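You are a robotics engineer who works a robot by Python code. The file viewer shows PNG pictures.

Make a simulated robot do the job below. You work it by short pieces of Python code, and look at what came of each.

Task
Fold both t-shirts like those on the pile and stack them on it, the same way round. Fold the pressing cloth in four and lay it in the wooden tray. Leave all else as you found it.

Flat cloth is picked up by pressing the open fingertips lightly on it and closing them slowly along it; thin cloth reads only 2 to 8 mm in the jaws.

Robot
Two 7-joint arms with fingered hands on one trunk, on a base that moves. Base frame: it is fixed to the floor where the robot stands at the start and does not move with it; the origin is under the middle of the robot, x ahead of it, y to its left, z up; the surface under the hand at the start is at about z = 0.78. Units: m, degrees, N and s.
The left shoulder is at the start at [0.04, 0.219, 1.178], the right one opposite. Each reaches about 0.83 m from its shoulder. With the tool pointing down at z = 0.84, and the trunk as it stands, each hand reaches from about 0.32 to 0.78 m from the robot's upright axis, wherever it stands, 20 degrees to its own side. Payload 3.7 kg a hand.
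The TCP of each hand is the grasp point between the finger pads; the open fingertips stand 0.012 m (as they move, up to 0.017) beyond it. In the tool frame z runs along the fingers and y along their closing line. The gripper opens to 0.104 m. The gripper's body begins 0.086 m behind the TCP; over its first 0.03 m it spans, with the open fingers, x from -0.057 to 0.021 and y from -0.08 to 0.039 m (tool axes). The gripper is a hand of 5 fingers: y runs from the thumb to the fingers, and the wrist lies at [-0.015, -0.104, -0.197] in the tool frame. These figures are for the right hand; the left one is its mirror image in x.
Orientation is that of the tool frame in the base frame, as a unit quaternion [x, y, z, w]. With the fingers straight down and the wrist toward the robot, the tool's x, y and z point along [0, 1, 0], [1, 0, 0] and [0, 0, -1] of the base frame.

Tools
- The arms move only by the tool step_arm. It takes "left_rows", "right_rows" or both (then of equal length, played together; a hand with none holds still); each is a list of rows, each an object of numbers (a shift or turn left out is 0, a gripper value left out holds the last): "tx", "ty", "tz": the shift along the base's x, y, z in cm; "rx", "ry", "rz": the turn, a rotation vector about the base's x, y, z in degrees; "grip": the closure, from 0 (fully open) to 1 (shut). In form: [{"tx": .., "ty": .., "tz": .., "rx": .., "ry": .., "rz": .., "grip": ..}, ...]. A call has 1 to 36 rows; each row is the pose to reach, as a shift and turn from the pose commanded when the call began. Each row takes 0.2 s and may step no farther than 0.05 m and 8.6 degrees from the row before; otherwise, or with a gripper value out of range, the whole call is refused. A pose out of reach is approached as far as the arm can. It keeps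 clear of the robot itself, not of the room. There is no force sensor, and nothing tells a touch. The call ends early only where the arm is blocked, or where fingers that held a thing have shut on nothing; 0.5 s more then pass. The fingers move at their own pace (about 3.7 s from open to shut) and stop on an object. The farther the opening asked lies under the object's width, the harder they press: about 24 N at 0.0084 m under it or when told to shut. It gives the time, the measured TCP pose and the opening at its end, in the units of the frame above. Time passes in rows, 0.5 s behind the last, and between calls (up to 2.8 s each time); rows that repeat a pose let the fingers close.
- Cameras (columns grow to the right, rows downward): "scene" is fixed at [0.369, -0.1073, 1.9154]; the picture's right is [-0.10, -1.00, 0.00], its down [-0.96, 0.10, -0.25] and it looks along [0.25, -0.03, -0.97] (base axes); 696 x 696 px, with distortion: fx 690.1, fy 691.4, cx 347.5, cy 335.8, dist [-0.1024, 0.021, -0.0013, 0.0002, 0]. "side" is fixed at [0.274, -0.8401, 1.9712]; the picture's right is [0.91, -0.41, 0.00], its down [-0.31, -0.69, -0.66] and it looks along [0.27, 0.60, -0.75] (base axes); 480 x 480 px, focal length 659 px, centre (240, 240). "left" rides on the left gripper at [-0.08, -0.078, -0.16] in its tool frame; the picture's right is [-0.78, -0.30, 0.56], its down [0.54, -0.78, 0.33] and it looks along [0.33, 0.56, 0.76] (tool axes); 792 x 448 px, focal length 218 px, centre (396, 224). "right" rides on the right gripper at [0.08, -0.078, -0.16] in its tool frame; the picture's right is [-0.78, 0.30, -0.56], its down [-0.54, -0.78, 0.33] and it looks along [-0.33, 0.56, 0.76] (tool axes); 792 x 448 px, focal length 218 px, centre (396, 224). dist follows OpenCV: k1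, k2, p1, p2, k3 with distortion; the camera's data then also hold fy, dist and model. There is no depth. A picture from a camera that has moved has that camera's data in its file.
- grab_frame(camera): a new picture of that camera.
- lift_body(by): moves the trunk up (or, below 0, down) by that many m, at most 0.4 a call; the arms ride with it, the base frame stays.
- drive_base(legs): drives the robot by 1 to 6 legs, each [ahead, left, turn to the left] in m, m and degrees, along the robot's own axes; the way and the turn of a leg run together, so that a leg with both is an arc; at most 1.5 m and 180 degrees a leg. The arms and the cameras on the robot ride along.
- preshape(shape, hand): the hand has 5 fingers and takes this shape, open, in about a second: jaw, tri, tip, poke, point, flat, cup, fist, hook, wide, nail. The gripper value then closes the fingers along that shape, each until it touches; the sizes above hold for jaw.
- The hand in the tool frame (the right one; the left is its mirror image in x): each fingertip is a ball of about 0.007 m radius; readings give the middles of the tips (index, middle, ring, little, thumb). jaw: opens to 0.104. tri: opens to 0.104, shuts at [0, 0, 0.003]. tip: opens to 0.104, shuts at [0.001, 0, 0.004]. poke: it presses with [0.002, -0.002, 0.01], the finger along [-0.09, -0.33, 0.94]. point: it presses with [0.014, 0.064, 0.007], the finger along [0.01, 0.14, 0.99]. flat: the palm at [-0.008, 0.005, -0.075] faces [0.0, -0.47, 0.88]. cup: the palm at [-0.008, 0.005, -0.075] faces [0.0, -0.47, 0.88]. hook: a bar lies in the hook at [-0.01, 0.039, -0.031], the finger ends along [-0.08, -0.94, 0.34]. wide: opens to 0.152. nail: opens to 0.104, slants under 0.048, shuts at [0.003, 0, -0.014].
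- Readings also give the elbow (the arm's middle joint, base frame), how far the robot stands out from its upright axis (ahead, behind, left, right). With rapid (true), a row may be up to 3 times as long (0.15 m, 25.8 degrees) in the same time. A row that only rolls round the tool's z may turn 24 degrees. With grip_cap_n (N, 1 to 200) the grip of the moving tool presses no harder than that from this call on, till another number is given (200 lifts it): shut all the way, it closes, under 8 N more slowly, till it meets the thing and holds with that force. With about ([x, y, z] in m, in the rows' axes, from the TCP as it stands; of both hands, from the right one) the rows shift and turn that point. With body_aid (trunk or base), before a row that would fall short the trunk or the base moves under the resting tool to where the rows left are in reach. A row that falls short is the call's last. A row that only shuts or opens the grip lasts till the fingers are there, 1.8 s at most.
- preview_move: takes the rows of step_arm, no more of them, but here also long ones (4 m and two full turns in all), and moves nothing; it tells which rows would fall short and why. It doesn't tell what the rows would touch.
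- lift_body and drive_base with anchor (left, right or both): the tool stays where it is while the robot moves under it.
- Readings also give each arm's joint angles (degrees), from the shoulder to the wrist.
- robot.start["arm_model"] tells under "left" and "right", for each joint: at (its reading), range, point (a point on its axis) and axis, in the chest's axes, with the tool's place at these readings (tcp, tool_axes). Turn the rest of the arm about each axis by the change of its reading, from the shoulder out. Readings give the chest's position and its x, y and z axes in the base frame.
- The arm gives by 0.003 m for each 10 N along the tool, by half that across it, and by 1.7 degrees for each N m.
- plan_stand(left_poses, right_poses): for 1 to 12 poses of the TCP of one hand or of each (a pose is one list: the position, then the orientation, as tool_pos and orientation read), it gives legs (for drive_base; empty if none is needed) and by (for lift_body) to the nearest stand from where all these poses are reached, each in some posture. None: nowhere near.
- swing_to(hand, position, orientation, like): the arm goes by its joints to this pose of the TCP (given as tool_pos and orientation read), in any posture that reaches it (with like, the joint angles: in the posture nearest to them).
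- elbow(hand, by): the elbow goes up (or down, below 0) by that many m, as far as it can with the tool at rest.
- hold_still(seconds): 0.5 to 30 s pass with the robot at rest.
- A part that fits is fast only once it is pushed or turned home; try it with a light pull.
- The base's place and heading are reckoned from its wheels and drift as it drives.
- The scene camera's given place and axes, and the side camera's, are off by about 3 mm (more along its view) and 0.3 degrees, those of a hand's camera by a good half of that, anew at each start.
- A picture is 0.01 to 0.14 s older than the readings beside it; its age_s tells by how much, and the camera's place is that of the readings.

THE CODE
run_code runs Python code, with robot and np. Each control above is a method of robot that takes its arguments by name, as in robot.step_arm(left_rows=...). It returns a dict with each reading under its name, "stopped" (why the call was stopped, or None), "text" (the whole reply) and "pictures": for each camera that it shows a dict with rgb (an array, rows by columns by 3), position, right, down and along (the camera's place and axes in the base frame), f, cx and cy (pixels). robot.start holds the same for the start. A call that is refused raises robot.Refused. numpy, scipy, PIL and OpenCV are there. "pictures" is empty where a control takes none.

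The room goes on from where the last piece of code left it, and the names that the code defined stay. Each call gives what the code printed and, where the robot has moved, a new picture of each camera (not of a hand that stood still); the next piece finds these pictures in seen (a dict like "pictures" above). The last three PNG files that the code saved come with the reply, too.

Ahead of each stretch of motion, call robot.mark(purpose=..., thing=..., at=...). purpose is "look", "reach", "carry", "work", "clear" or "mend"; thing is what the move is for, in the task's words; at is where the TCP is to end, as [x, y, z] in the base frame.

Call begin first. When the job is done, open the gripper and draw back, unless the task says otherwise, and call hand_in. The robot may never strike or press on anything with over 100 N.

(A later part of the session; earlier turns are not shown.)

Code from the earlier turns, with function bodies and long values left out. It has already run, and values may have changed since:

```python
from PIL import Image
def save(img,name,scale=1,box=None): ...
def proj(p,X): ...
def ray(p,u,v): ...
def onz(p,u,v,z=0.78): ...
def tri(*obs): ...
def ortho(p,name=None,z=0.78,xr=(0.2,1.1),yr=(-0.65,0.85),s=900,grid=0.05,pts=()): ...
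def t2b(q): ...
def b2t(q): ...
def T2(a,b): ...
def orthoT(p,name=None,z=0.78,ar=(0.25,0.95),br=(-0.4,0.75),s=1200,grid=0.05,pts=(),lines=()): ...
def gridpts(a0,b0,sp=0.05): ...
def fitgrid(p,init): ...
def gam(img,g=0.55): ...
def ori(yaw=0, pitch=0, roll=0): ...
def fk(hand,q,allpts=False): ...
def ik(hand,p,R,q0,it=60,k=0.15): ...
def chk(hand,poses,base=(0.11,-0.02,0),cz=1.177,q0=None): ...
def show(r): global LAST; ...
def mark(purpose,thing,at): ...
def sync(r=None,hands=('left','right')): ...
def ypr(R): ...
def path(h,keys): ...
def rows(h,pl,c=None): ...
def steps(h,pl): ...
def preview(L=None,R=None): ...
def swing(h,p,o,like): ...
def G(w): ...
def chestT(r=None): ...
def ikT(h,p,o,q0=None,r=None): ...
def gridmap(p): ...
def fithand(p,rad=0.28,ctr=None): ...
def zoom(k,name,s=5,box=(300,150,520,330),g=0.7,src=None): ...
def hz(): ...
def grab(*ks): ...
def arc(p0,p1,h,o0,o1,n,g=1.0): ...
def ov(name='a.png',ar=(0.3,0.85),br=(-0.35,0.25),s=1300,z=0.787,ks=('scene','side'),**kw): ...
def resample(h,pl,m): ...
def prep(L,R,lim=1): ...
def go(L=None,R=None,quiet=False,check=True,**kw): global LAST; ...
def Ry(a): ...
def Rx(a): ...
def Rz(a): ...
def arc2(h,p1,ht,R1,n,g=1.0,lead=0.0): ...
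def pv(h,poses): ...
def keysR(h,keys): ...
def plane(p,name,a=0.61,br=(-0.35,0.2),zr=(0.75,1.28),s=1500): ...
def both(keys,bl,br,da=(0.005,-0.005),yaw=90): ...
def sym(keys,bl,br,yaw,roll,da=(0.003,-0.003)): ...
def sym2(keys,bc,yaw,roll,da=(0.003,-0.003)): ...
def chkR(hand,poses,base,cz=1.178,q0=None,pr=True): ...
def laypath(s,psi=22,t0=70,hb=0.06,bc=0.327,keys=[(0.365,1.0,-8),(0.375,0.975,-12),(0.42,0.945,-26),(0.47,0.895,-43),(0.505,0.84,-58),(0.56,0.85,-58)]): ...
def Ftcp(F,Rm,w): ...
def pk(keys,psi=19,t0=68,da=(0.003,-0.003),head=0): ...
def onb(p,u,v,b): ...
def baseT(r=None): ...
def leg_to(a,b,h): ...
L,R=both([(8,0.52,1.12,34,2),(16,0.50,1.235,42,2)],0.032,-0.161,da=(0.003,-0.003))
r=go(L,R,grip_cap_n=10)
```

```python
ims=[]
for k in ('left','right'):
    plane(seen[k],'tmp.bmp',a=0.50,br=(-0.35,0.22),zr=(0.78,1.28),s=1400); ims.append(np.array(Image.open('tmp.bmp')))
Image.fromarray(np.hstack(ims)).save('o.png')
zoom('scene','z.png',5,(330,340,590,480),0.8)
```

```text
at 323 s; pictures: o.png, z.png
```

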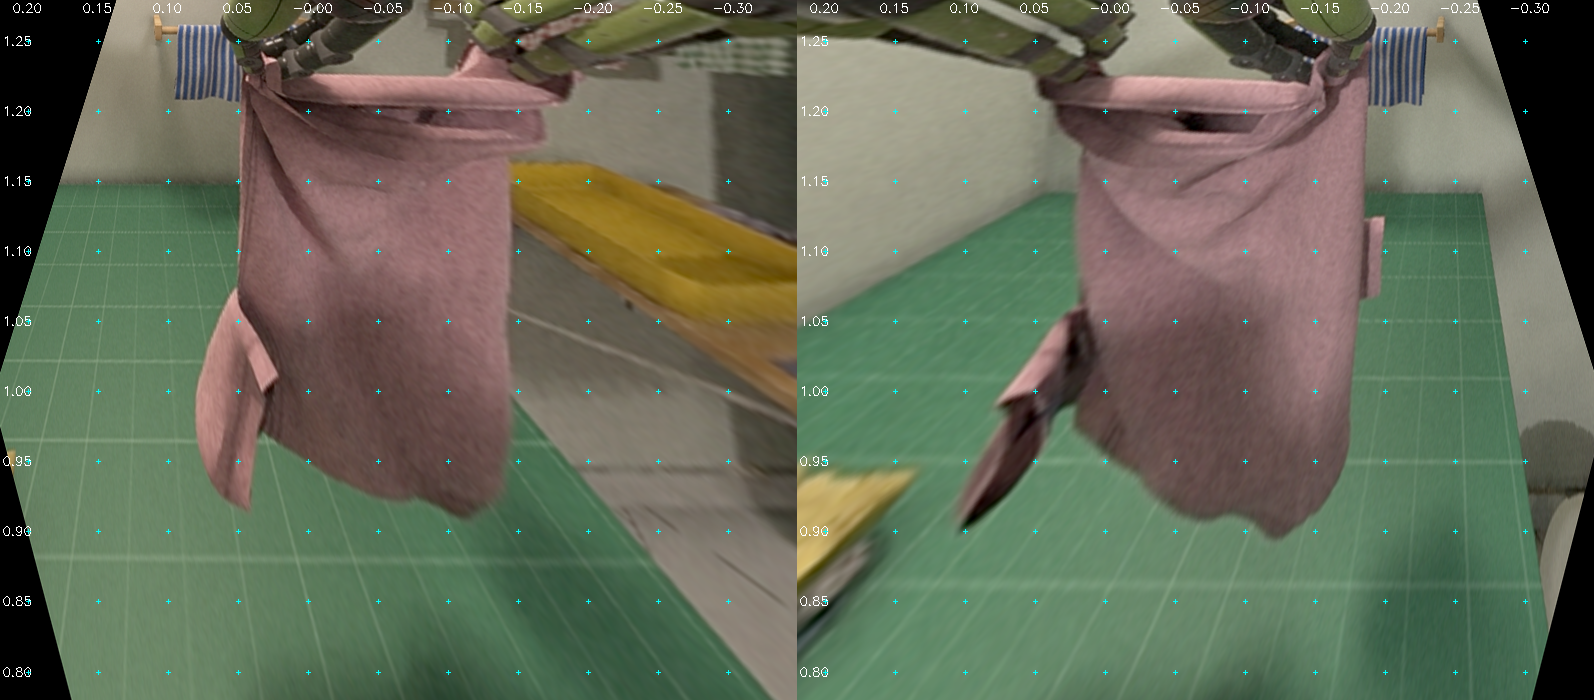

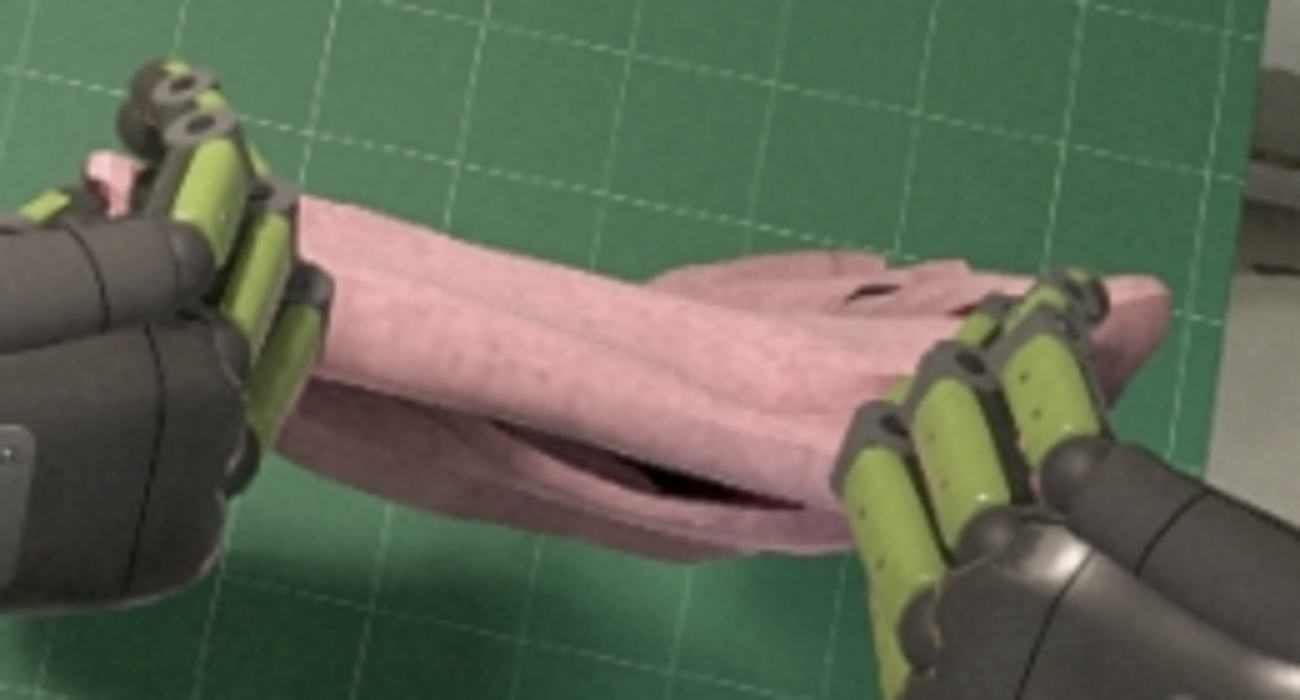

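```python
for b in (-0.13,-0.15,-0.17): print(b,onb(seen['side'],210,399.3,b).round(3))
for b in (-0.18,-0.2,-0.22): print('cuff',b,onb(seen['side'],60+555/3,120+790/3,b).round(3))
zoom('left','zl.png',6,(480,130,660,290),0.6); zoom('right','zr.png',6,(165,115,345,300),0.6)
print(b2t(seen['left']['position']),b2t(seen['right']['position']))
```

```text
-0.13 [ 0.524 -0.13   0.85 ]
-0.15 [ 0.524 -0.15   0.888]
-0.17 [ 0.524 -0.17   0.926]
cuff -0.18 [ 0.583 -0.18   0.989]
cuff -0.2 [ 0.581 -0.2    1.025]
cuff -0.22 [ 0.578 -0.22   1.062]
[0.33918403 0.11601514 1.2982    ] [ 0.33343903 -0.24554736  1.2994    ]
at 323 s; pictures: zl.png, zr.png
```

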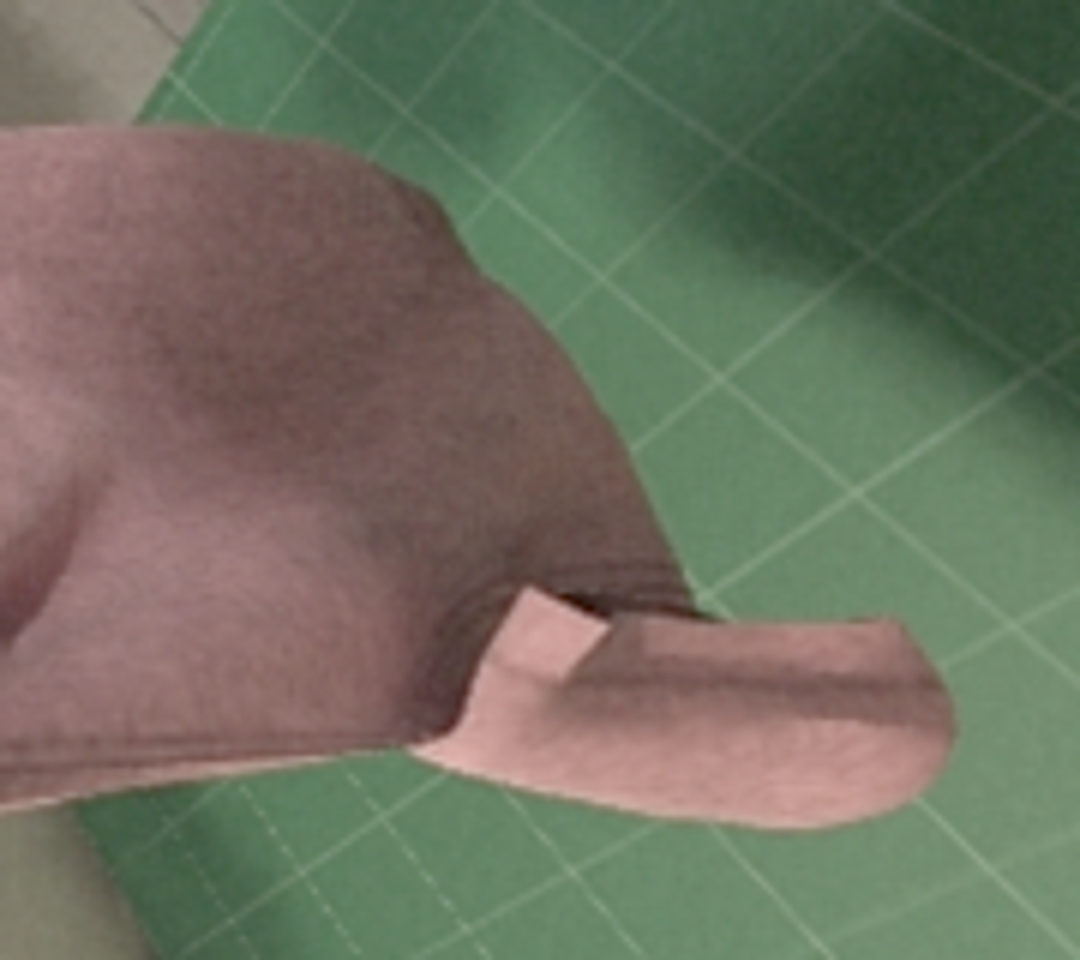

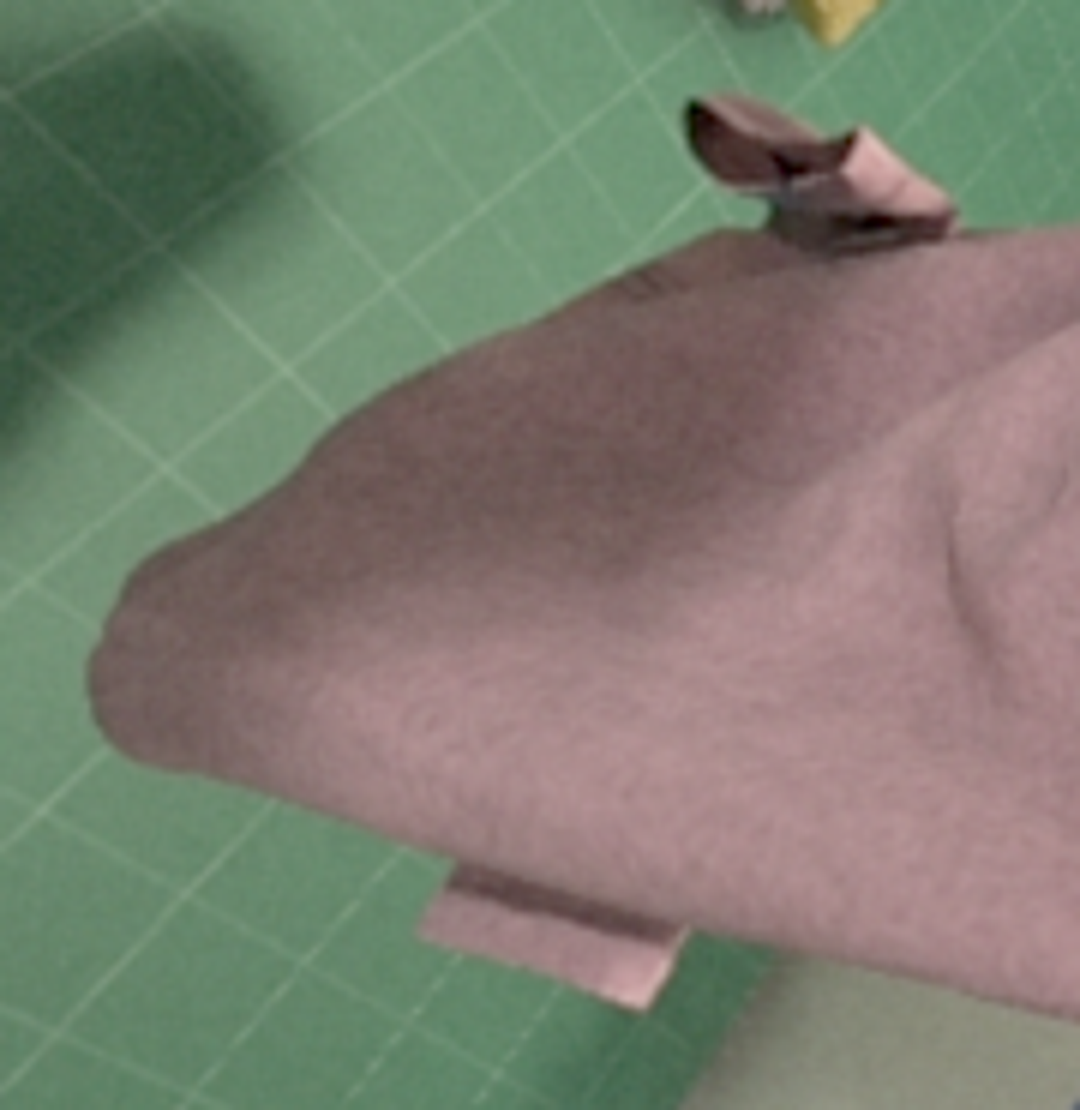

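```python
for uv in [(565,505),(565,400),(640,450),(580,512)]: print([b2t(onz(seen['scene'],uv[0],uv[1],z)).round(2) for z in (0.0,0.3)])
mark('work','pink t-shirt, draw it flat over the table edge',(0.735,0.06,0.805))
r=robot.drive_base(legs=[[-0.21,-0.05,0]]); show(r); sync(r); print(baseT())
L,R=both([(5,0.283,1.14,30,2),(9,0.305,1.085,24,2)],-0.054,-0.247,da=(0.003,-0.003))
r=go(L,R,grip_cap_n=10)
grab('left','right','scene','side')
zoom('side','z.png',4,(30,240,240,480),0.8)
```

```text
[array([ 0.53, -0.57,  0.  ]), array([ 0.51, -0.48,  0.3 ])]
[array([ 0.82, -0.53,  0.  ]), array([ 0.75, -0.44,  0.3 ])]
[array([ 0.72, -0.76,  0.  ]), array([ 0.67, -0.64,  0.3 ])]
[array([ 0.52, -0.61,  0.  ]), array([ 0.5 , -0.51,  0.3 ])]
t 325.9 stopped None
left [ 0.2976 -0.0174  1.235 ] ypr [-91.3   1.4  41.9] w 0.0056 q [105.0, 43.8, -56.9, 126.1, 91.4, -74.2, -14.3] el [0.18 0.35 1.25]
right [ 0.2907 -0.2112  1.2351] ypr [ 91.3   1.5 -41.9] w 0.0091 q [113.0, 63.0, -65.4, 127.6, 106.4, -66.5, -29.7] el [ 0.1  -0.57  1.25]
[-0.08688306 -0.07212984 -0.2       ]
t 328.4 stopped None
left [ 0.308  -0.0546  1.0846] ypr [-90.8   1.7  24.3] w 0.0056 q [87.8, 39.9, -68.0, 126.1, 82.5, -66.7, -10.0] el [0.21 0.33 1.18]
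right [ 0.3023 -0.2466  1.085 ] ypr [ 90.8   1.8 -23.9] w 0.0091 q [95.3, 71.4, -75.8, 128.1, 107.6, -59.5, -40.9] el [ 0.07 -0.59  1.19]
left dev mm [-0.  -0.6 -0.4]
right dev mm [ 0.3  0.4 -0. ]
at 329 s; pictures: scene, right, left, side, z.png
```

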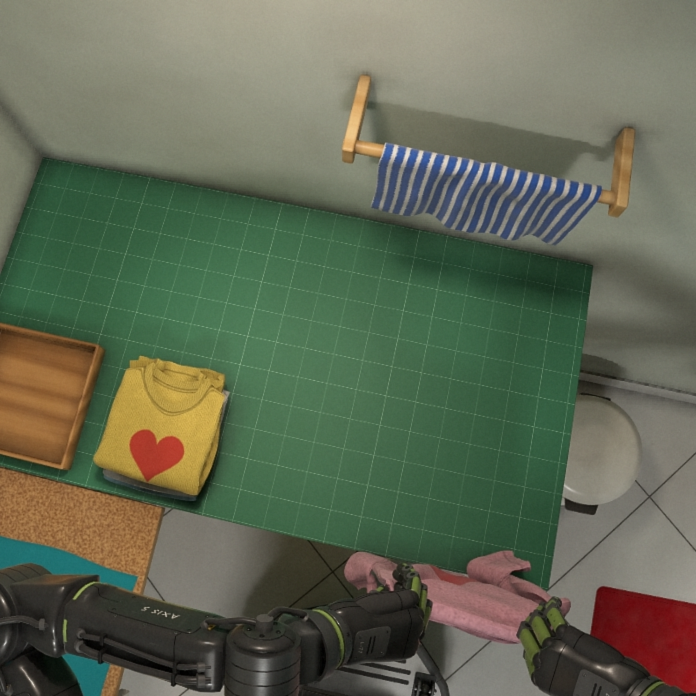

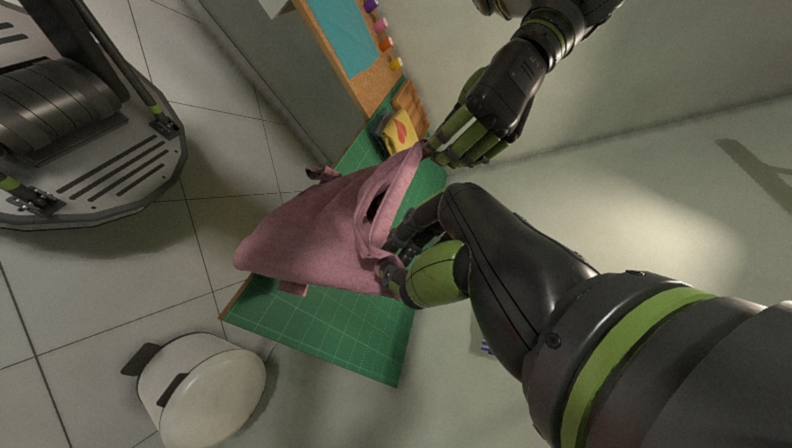

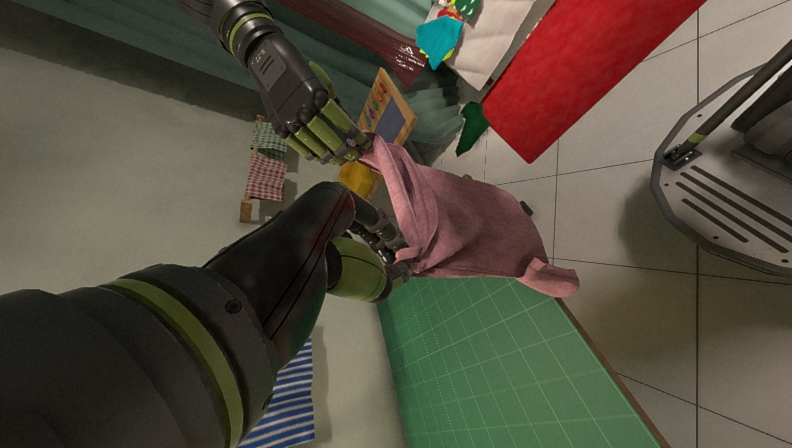

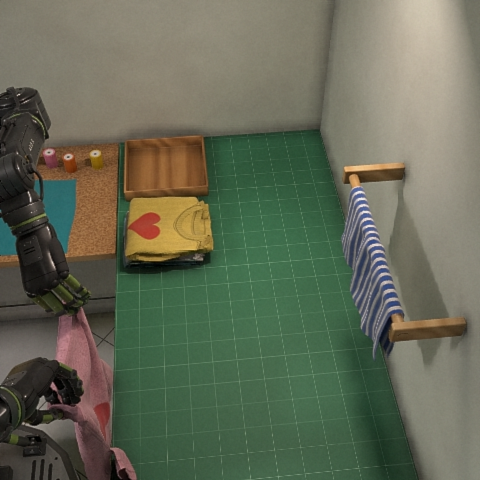

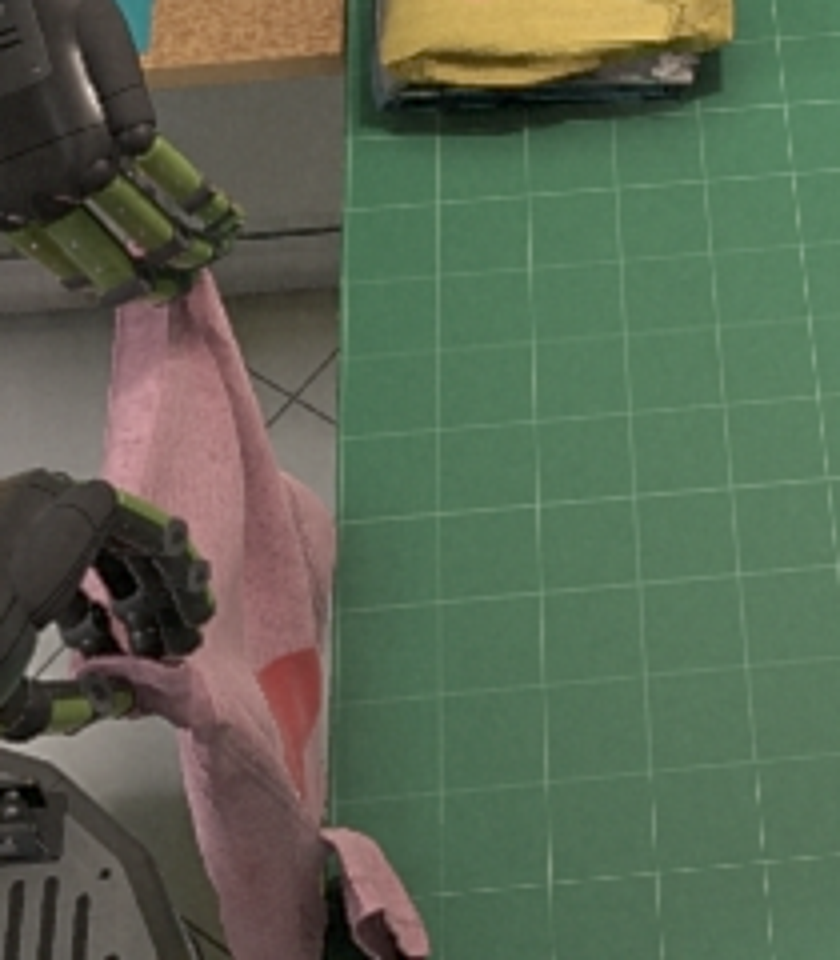

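```python
zoom('scene','z0.png',4,(320,520,600,680),0.8)
L=keysR('left',[(4,(0.313,-0.05,1.045),Ry(-22)@ori(-90,2,0)),(9,(0.313,0.01,1.028),Ry(-20)@ori(-90,2,0)),(14,(0.315,0.075,1.025),Ry(-20)@ori(-90,2,0))])
R=keysR('right',[(4,(0.307,-0.243,1.045),Ry(-22)@ori(90,2,0)),(9,(0.307,-0.183,1.028),Ry(-20)@ori(90,2,0)),(14,(0.309,-0.118,1.025),Ry(-20)@ori(90,2,0))])
r=go(L,R,grip_cap_n=10)
grab('left','right','scene','side')
zoom('side','z.png',4,(30,240,240,480),0.8)
zoom('scene','z1.png',4,(220,480,560,660),0.8)
```

```text
t 334.0 stopped None
left [0.3147 0.0749 1.025 ] ypr [-90.6   2.1  19.9] w 0.0056 q [75.9, 65.0, -66.0, 126.4, 97.2, -59.5, -37.6] el [0.1  0.43 1.15]
right [ 0.3089 -0.117   1.025 ] ypr [ 90.7   1.6 -19.8] w 0.0091 q [91.0, 46.8, -83.4, 126.4, 84.3, -53.8, -14.4] el [ 0.18 -0.51  1.18]
left dev mm [-0.3 -0.1 -0. ]
right dev mm [-0.1  1.  -0. ]
at 334 s; pictures: scene, right, left, side, z0.png, z.png, z1.png
```

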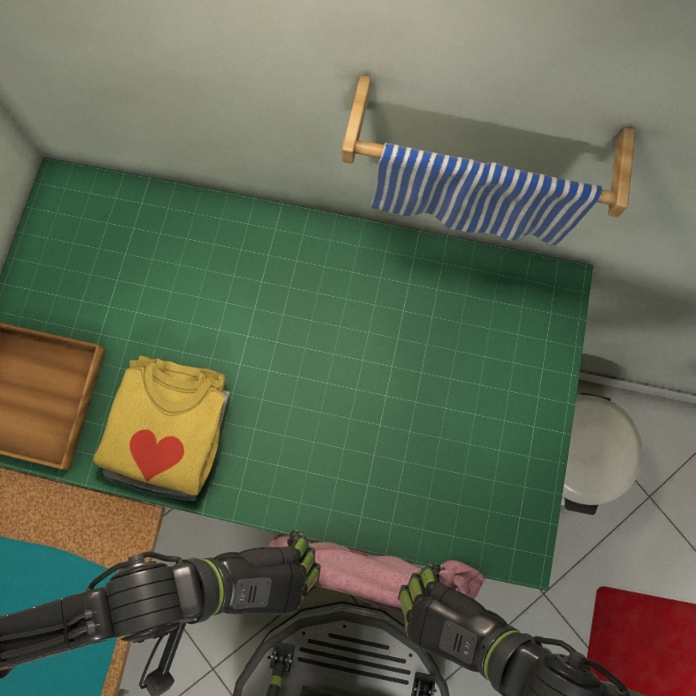

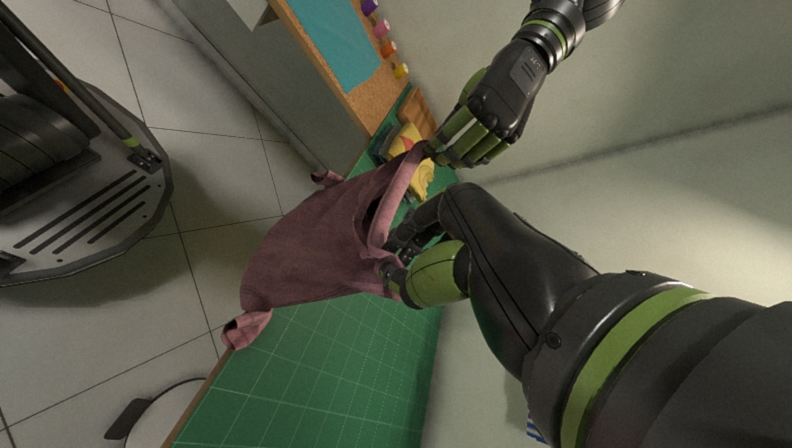

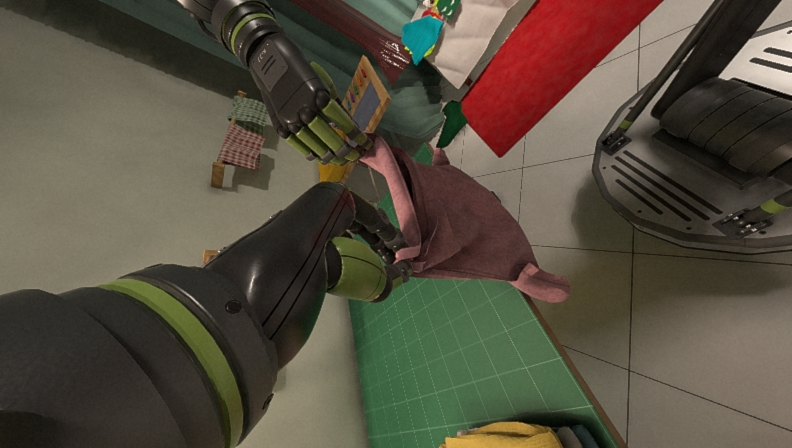

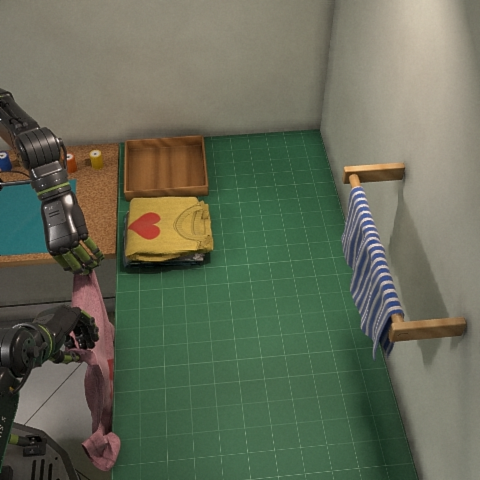

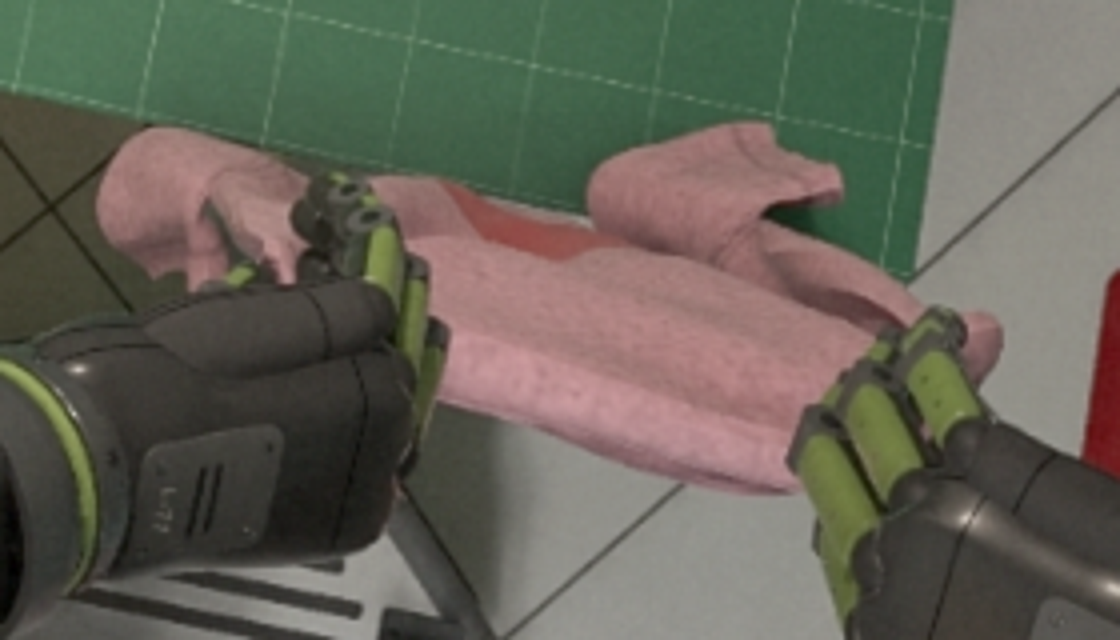

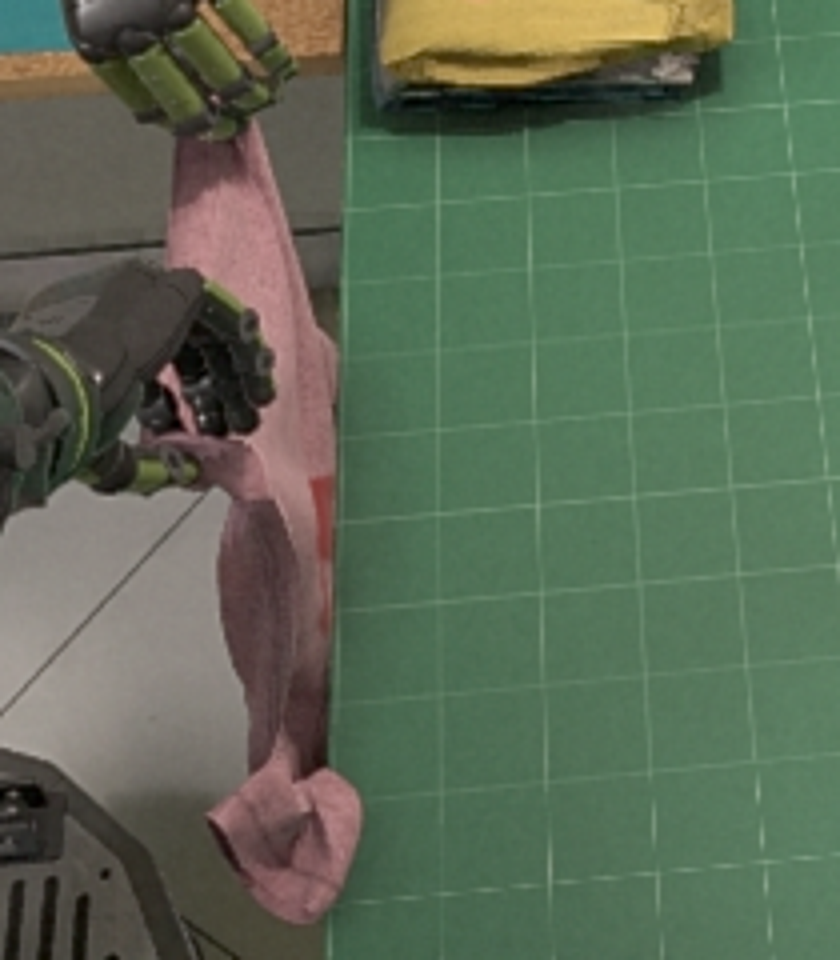

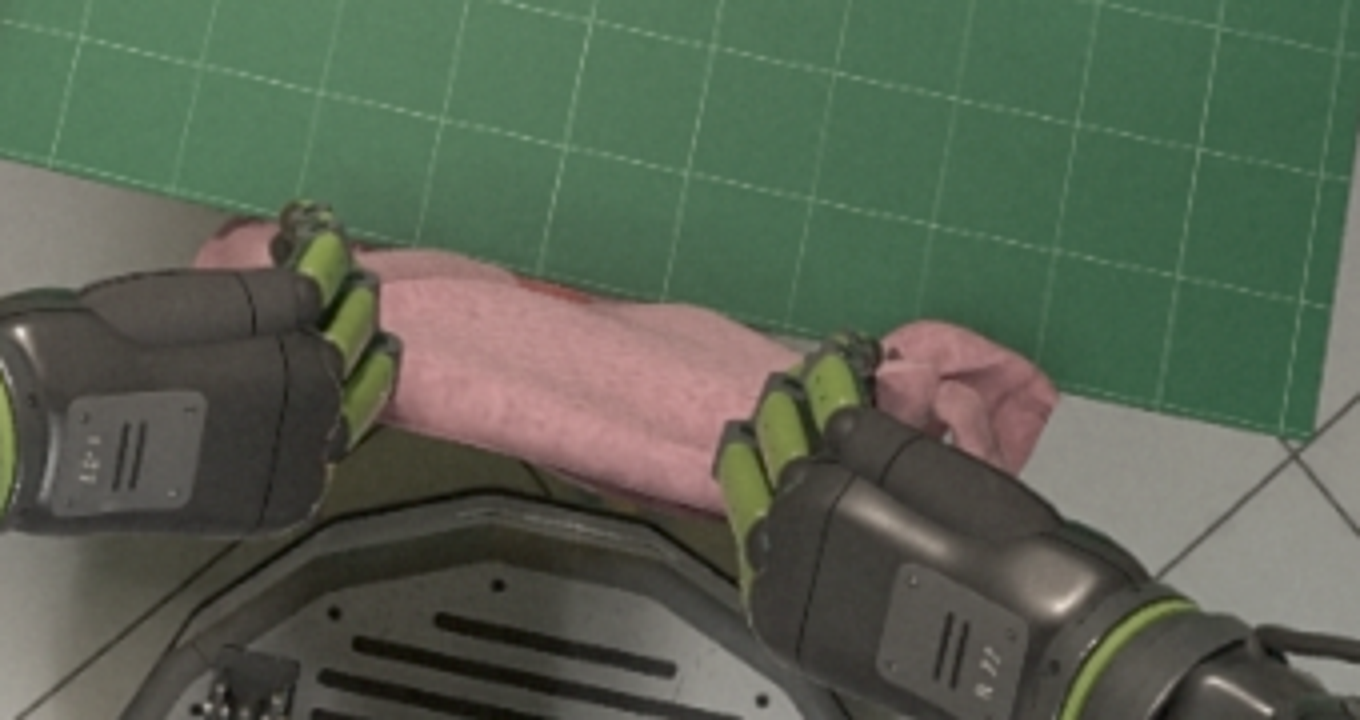

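```python
r=robot.drive_base(legs=[[0.2,0,0]]); show(r); sync(r); print(baseT())
grab('left','right','scene','side')
zoom('side','z.png',4,(80,200,290,480),0.8)
ov('o.png',(0.28,0.62),(-0.3,0.25),1450,0.787,ks=('left','right'))
```

```text
t 336.6 stopped None
left [0.5104 0.0755 1.0247] ypr [-90.6   2.1  19.9] w 0.0056 q [75.9, 65.1, -66.0, 126.4, 97.2, -59.5, -37.6] el [0.3  0.43 1.15]
right [ 0.5044 -0.1164  1.025 ] ypr [ 90.7   1.6 -19.8] w 0.0091 q [91.0, 46.8, -83.4, 126.5, 84.3, -53.9, -14.4] el [ 0.38 -0.51  1.18]
[ 0.1102059  -0.07462647  0.        ]
at 337 s; pictures: scene, right, left, side, z.png, o.png
```

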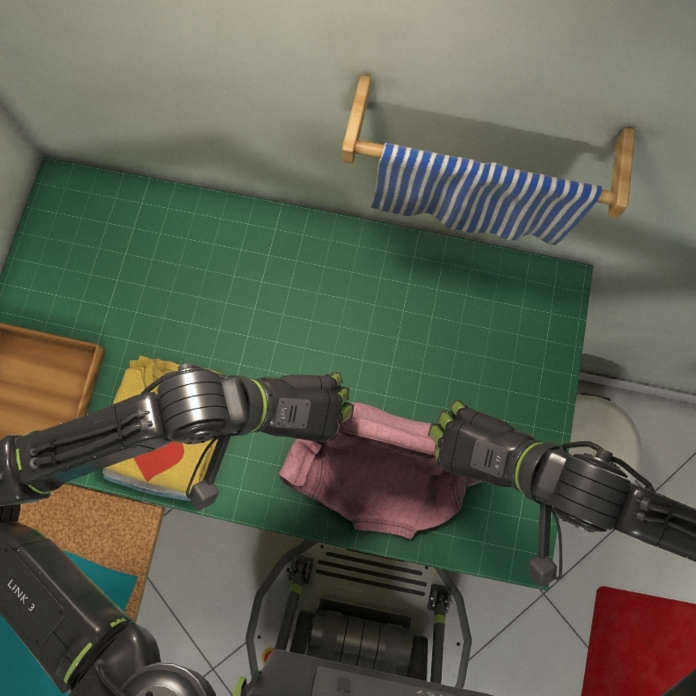

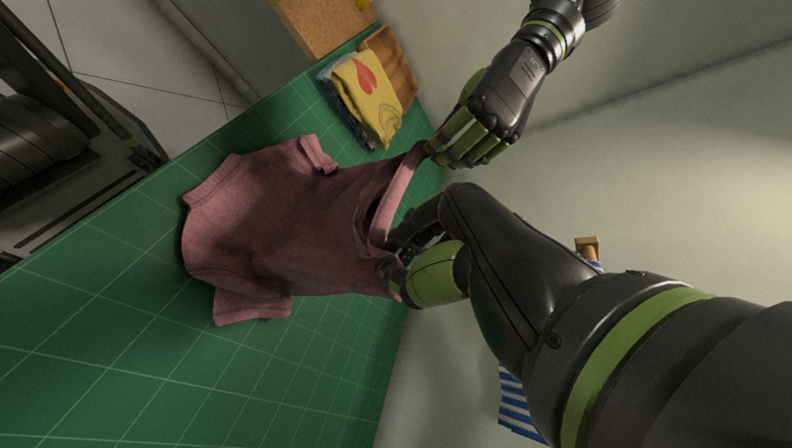

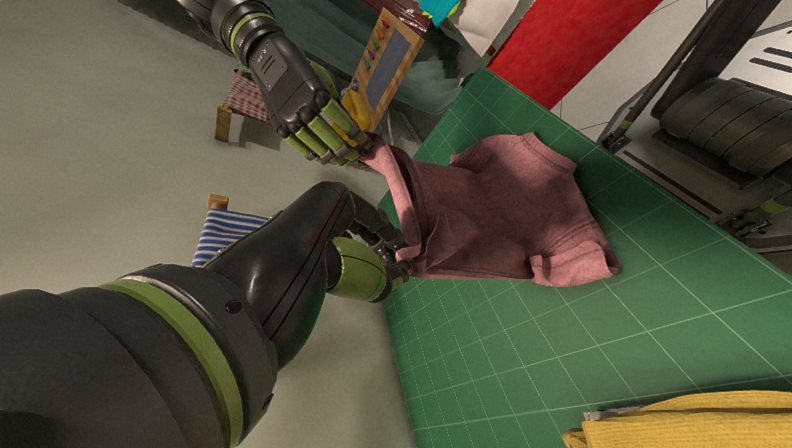

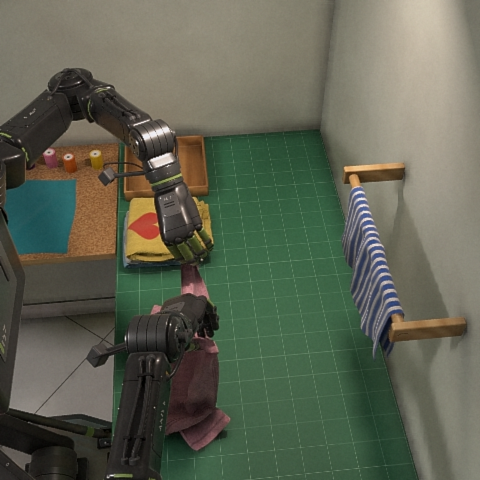

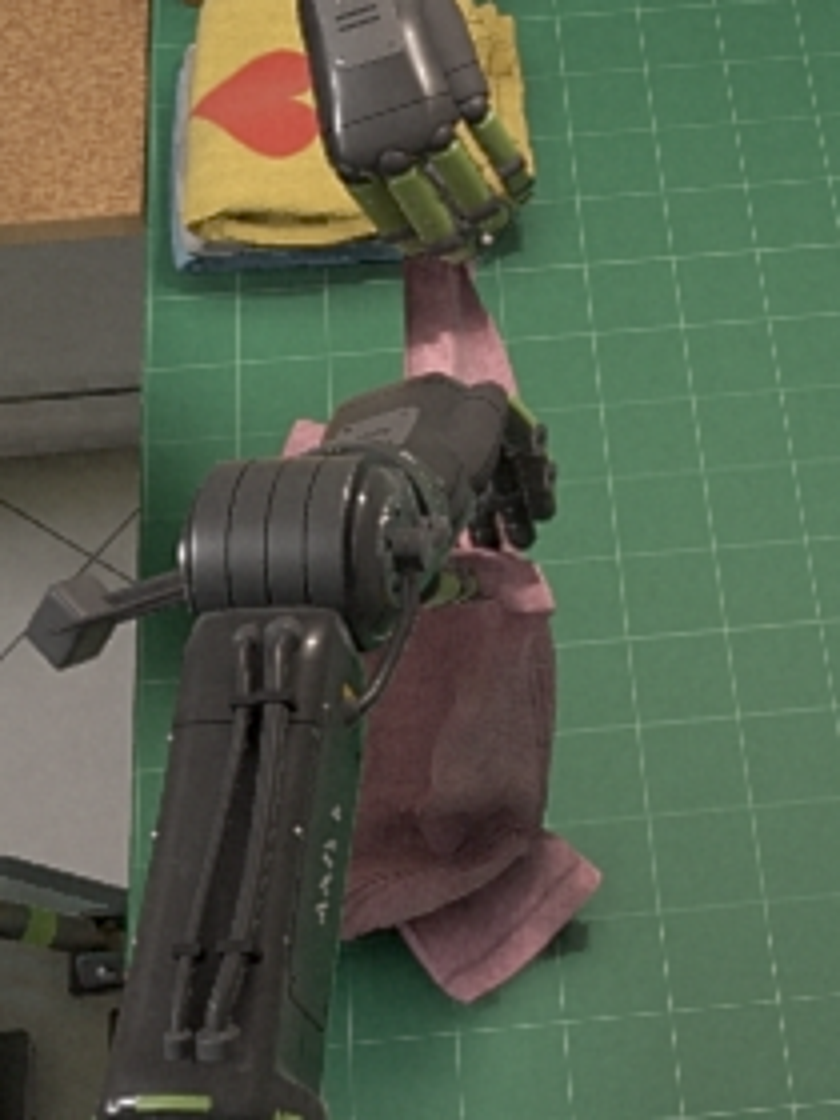

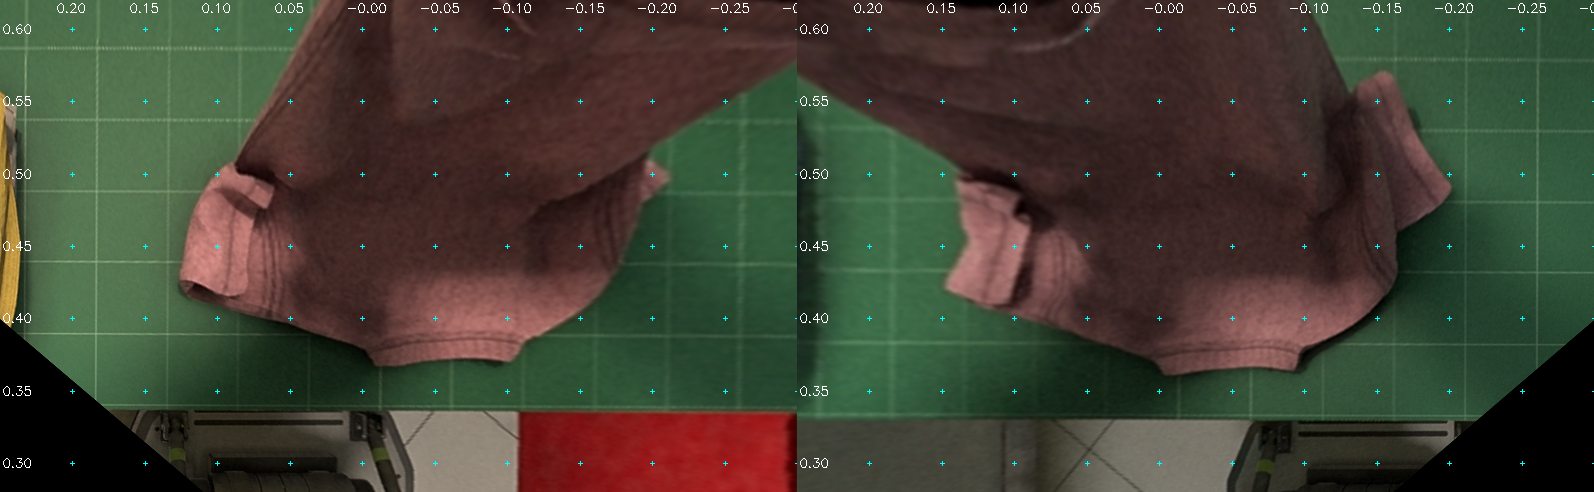

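```python
L=keysR('left',[(6,(0.615,0.064,0.925),Ry(-20)@ori(-88,2,0)),(14,(0.734,0.054,0.806),Ry(-14)@ori(-84,2,0))])
R=keysR('right',[(6,(0.609,-0.129,0.925),Ry(-20)@ori(88,2,0)),(14,(0.728,-0.141,0.806),Ry(-14)@ori(84,2,0))])
r=go(L,R,grip_cap_n=10)
grab('left','right','scene','side'); hz()
ov('o.png',(0.32,0.82),(-0.3,0.2),1600,0.787)
```

```text
t 340.0 stopped None
left [0.7337 0.0538 0.8057] ypr [-85.    3.2  14.1] w 0.0048 q [63.0, 25.2, -69.4, 51.1, 101.6, -54.0, -80.4] el [0.42 0.26 1.05]
right [ 0.7271 -0.1408  0.8059] ypr [ 84.9   3.3 -14.1] w 0.0092 q [67.0, 21.1, -80.2, 53.4, 104.9, -46.6, -73.3] el [ 0.43 -0.39  1.06]
left dev mm [-0.3 -0.2 -0.3]
right dev mm [-0.9  0.2 -0.1]
at 340 s; pictures: scene, right, left, side, h.png, o.png
```

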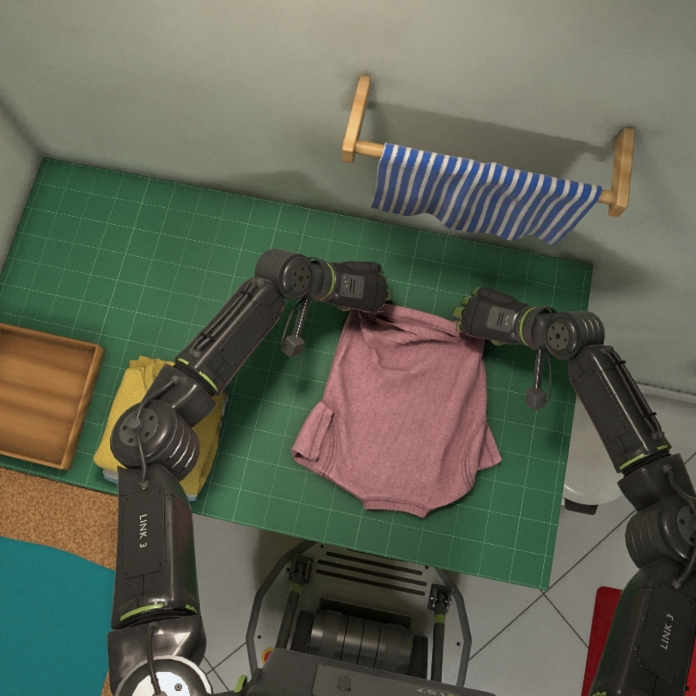

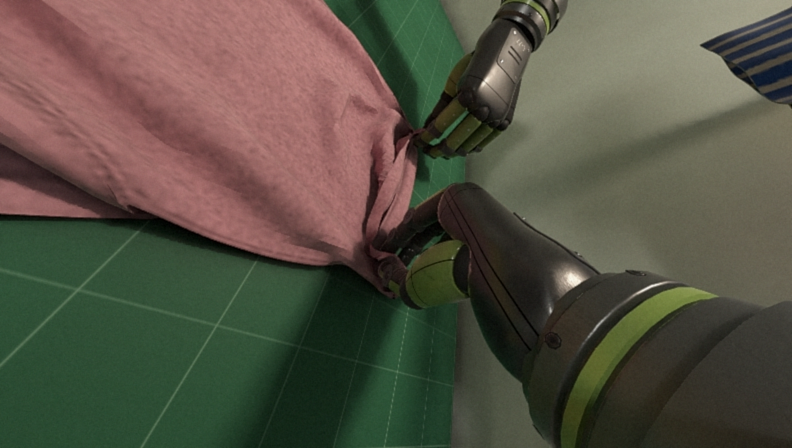

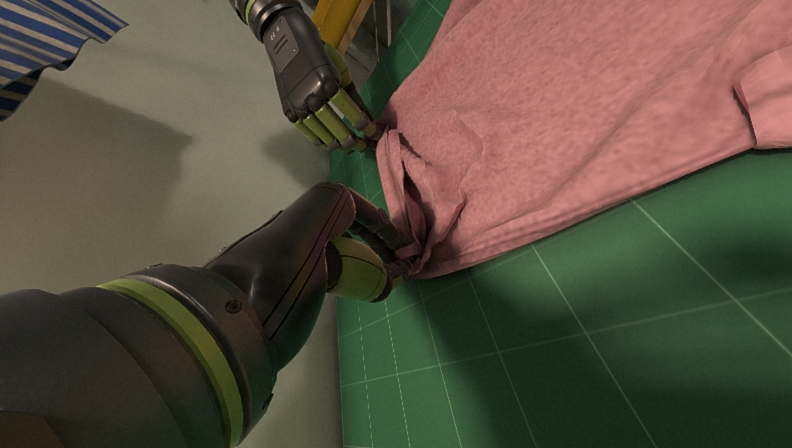

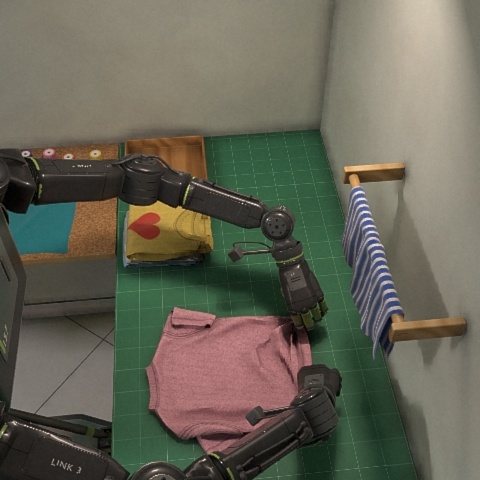

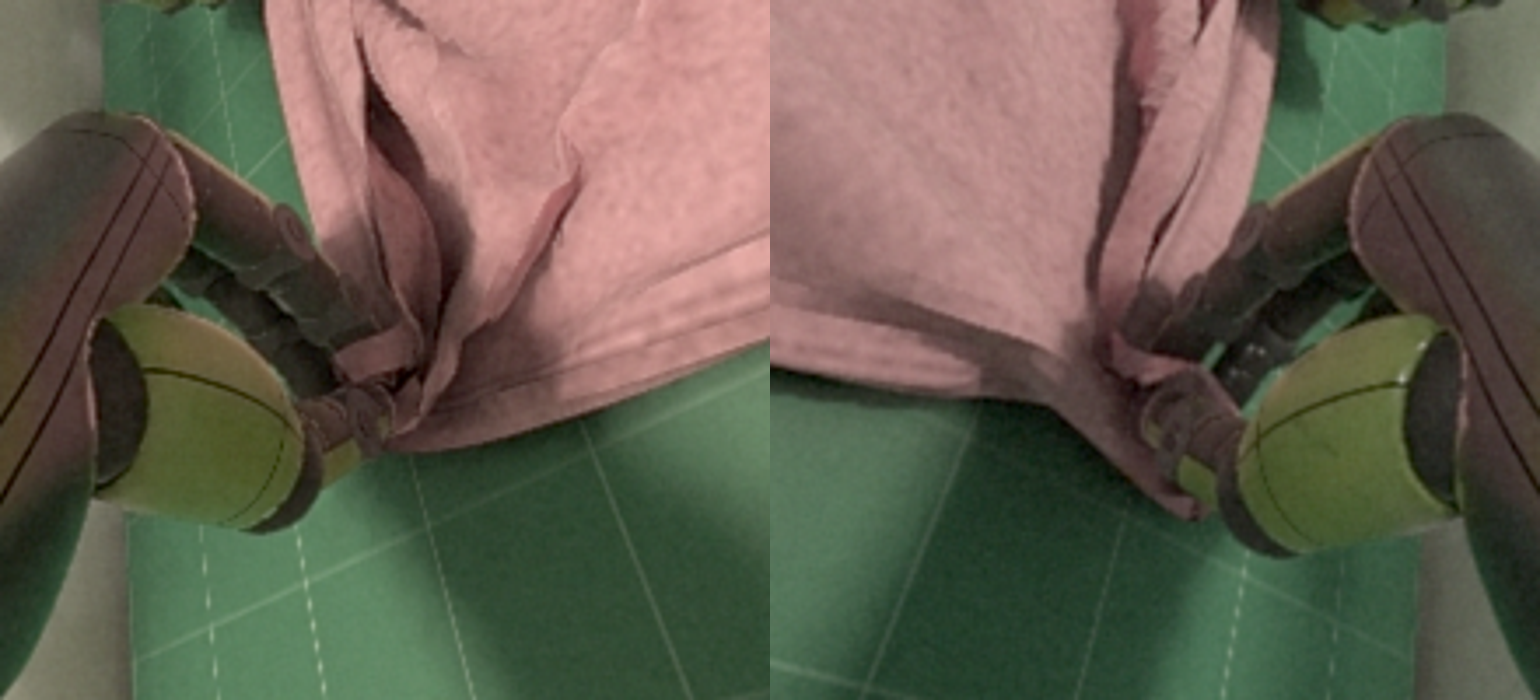

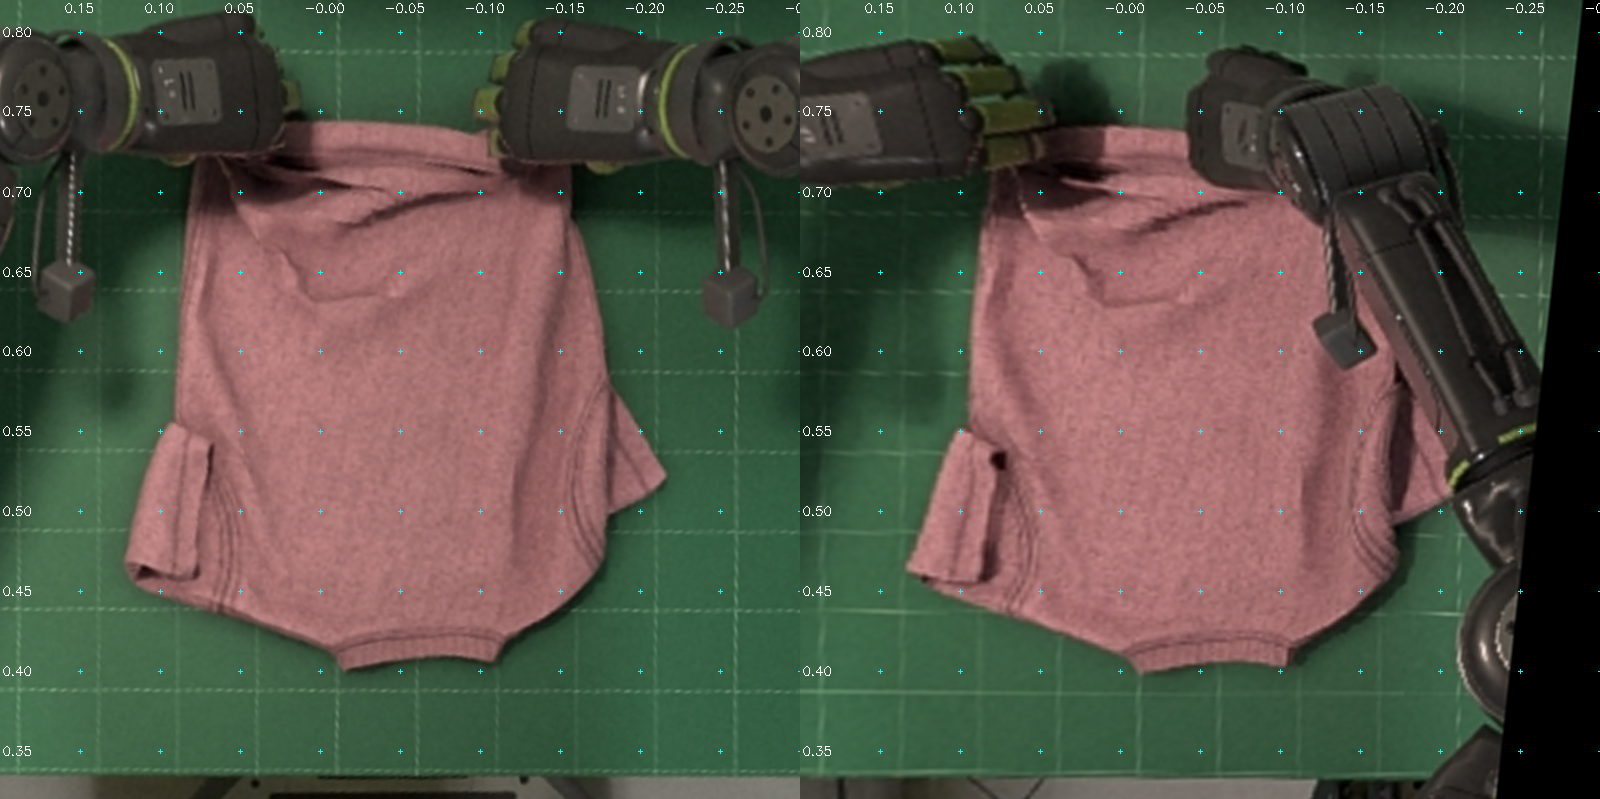

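```python
mark('work','pink t-shirt, stroke the hem corners out',(0.742,0.115,0.803))
def Rl(p,t=12,y=82): return Ry(-t)@ori(-y,p,0)
def Rr_(p,t=12,y=82): return Ry(-t)@ori(y,p,0)
L=keysR('left',[(5,(0.735,0.064,0.8045),Rl(-8),G(0.026)),(12,(0.741,0.112,0.802),Rl(-10),G(0.028)),(15,(0.735,0.125,0.835),Rl(-6),G(0.03))])
R=keysR('right',[(5,(0.729,-0.151,0.8055),Rr_(-8),G(0.026)),(12,(0.735,-0.205,0.803),Rr_(-10),G(0.028)),(15,(0.729,-0.218,0.835),Rr_(-6),G(0.03))])
r=go(L,R,grip_cap_n=10)
grab('left','right','scene','side')
ov('o.png',(0.32,0.82),(-0.3,0.2),1600,0.787)
ov('o2.png',(0.6,0.82),(-0.24,0.14),2100,0.79,ks=('left','right'))
```

```text
t 343.9 stopped None
left [0.7347 0.1245 0.8345] ypr [-80.7  -4.1  12.1] w 0.0307 q [68.5, 31.6, -73.3, 54.0, 99.0, -59.1, -73.3] el [0.41 0.3  1.08]
right [ 0.7289 -0.2185  0.8353] ypr [ 80.9  -4.  -11.8] w 0.0295 q [72.7, 28.4, -83.4, 57.4, 102.3, -53.2, -66.3] el [ 0.42 -0.43  1.09]
left dev mm [-0.3 -0.5 -0.5]
right dev mm [-0.1 -0.5  0.3]
at 344 s; pictures: scene, right, left, side, o.png, o2.png
```

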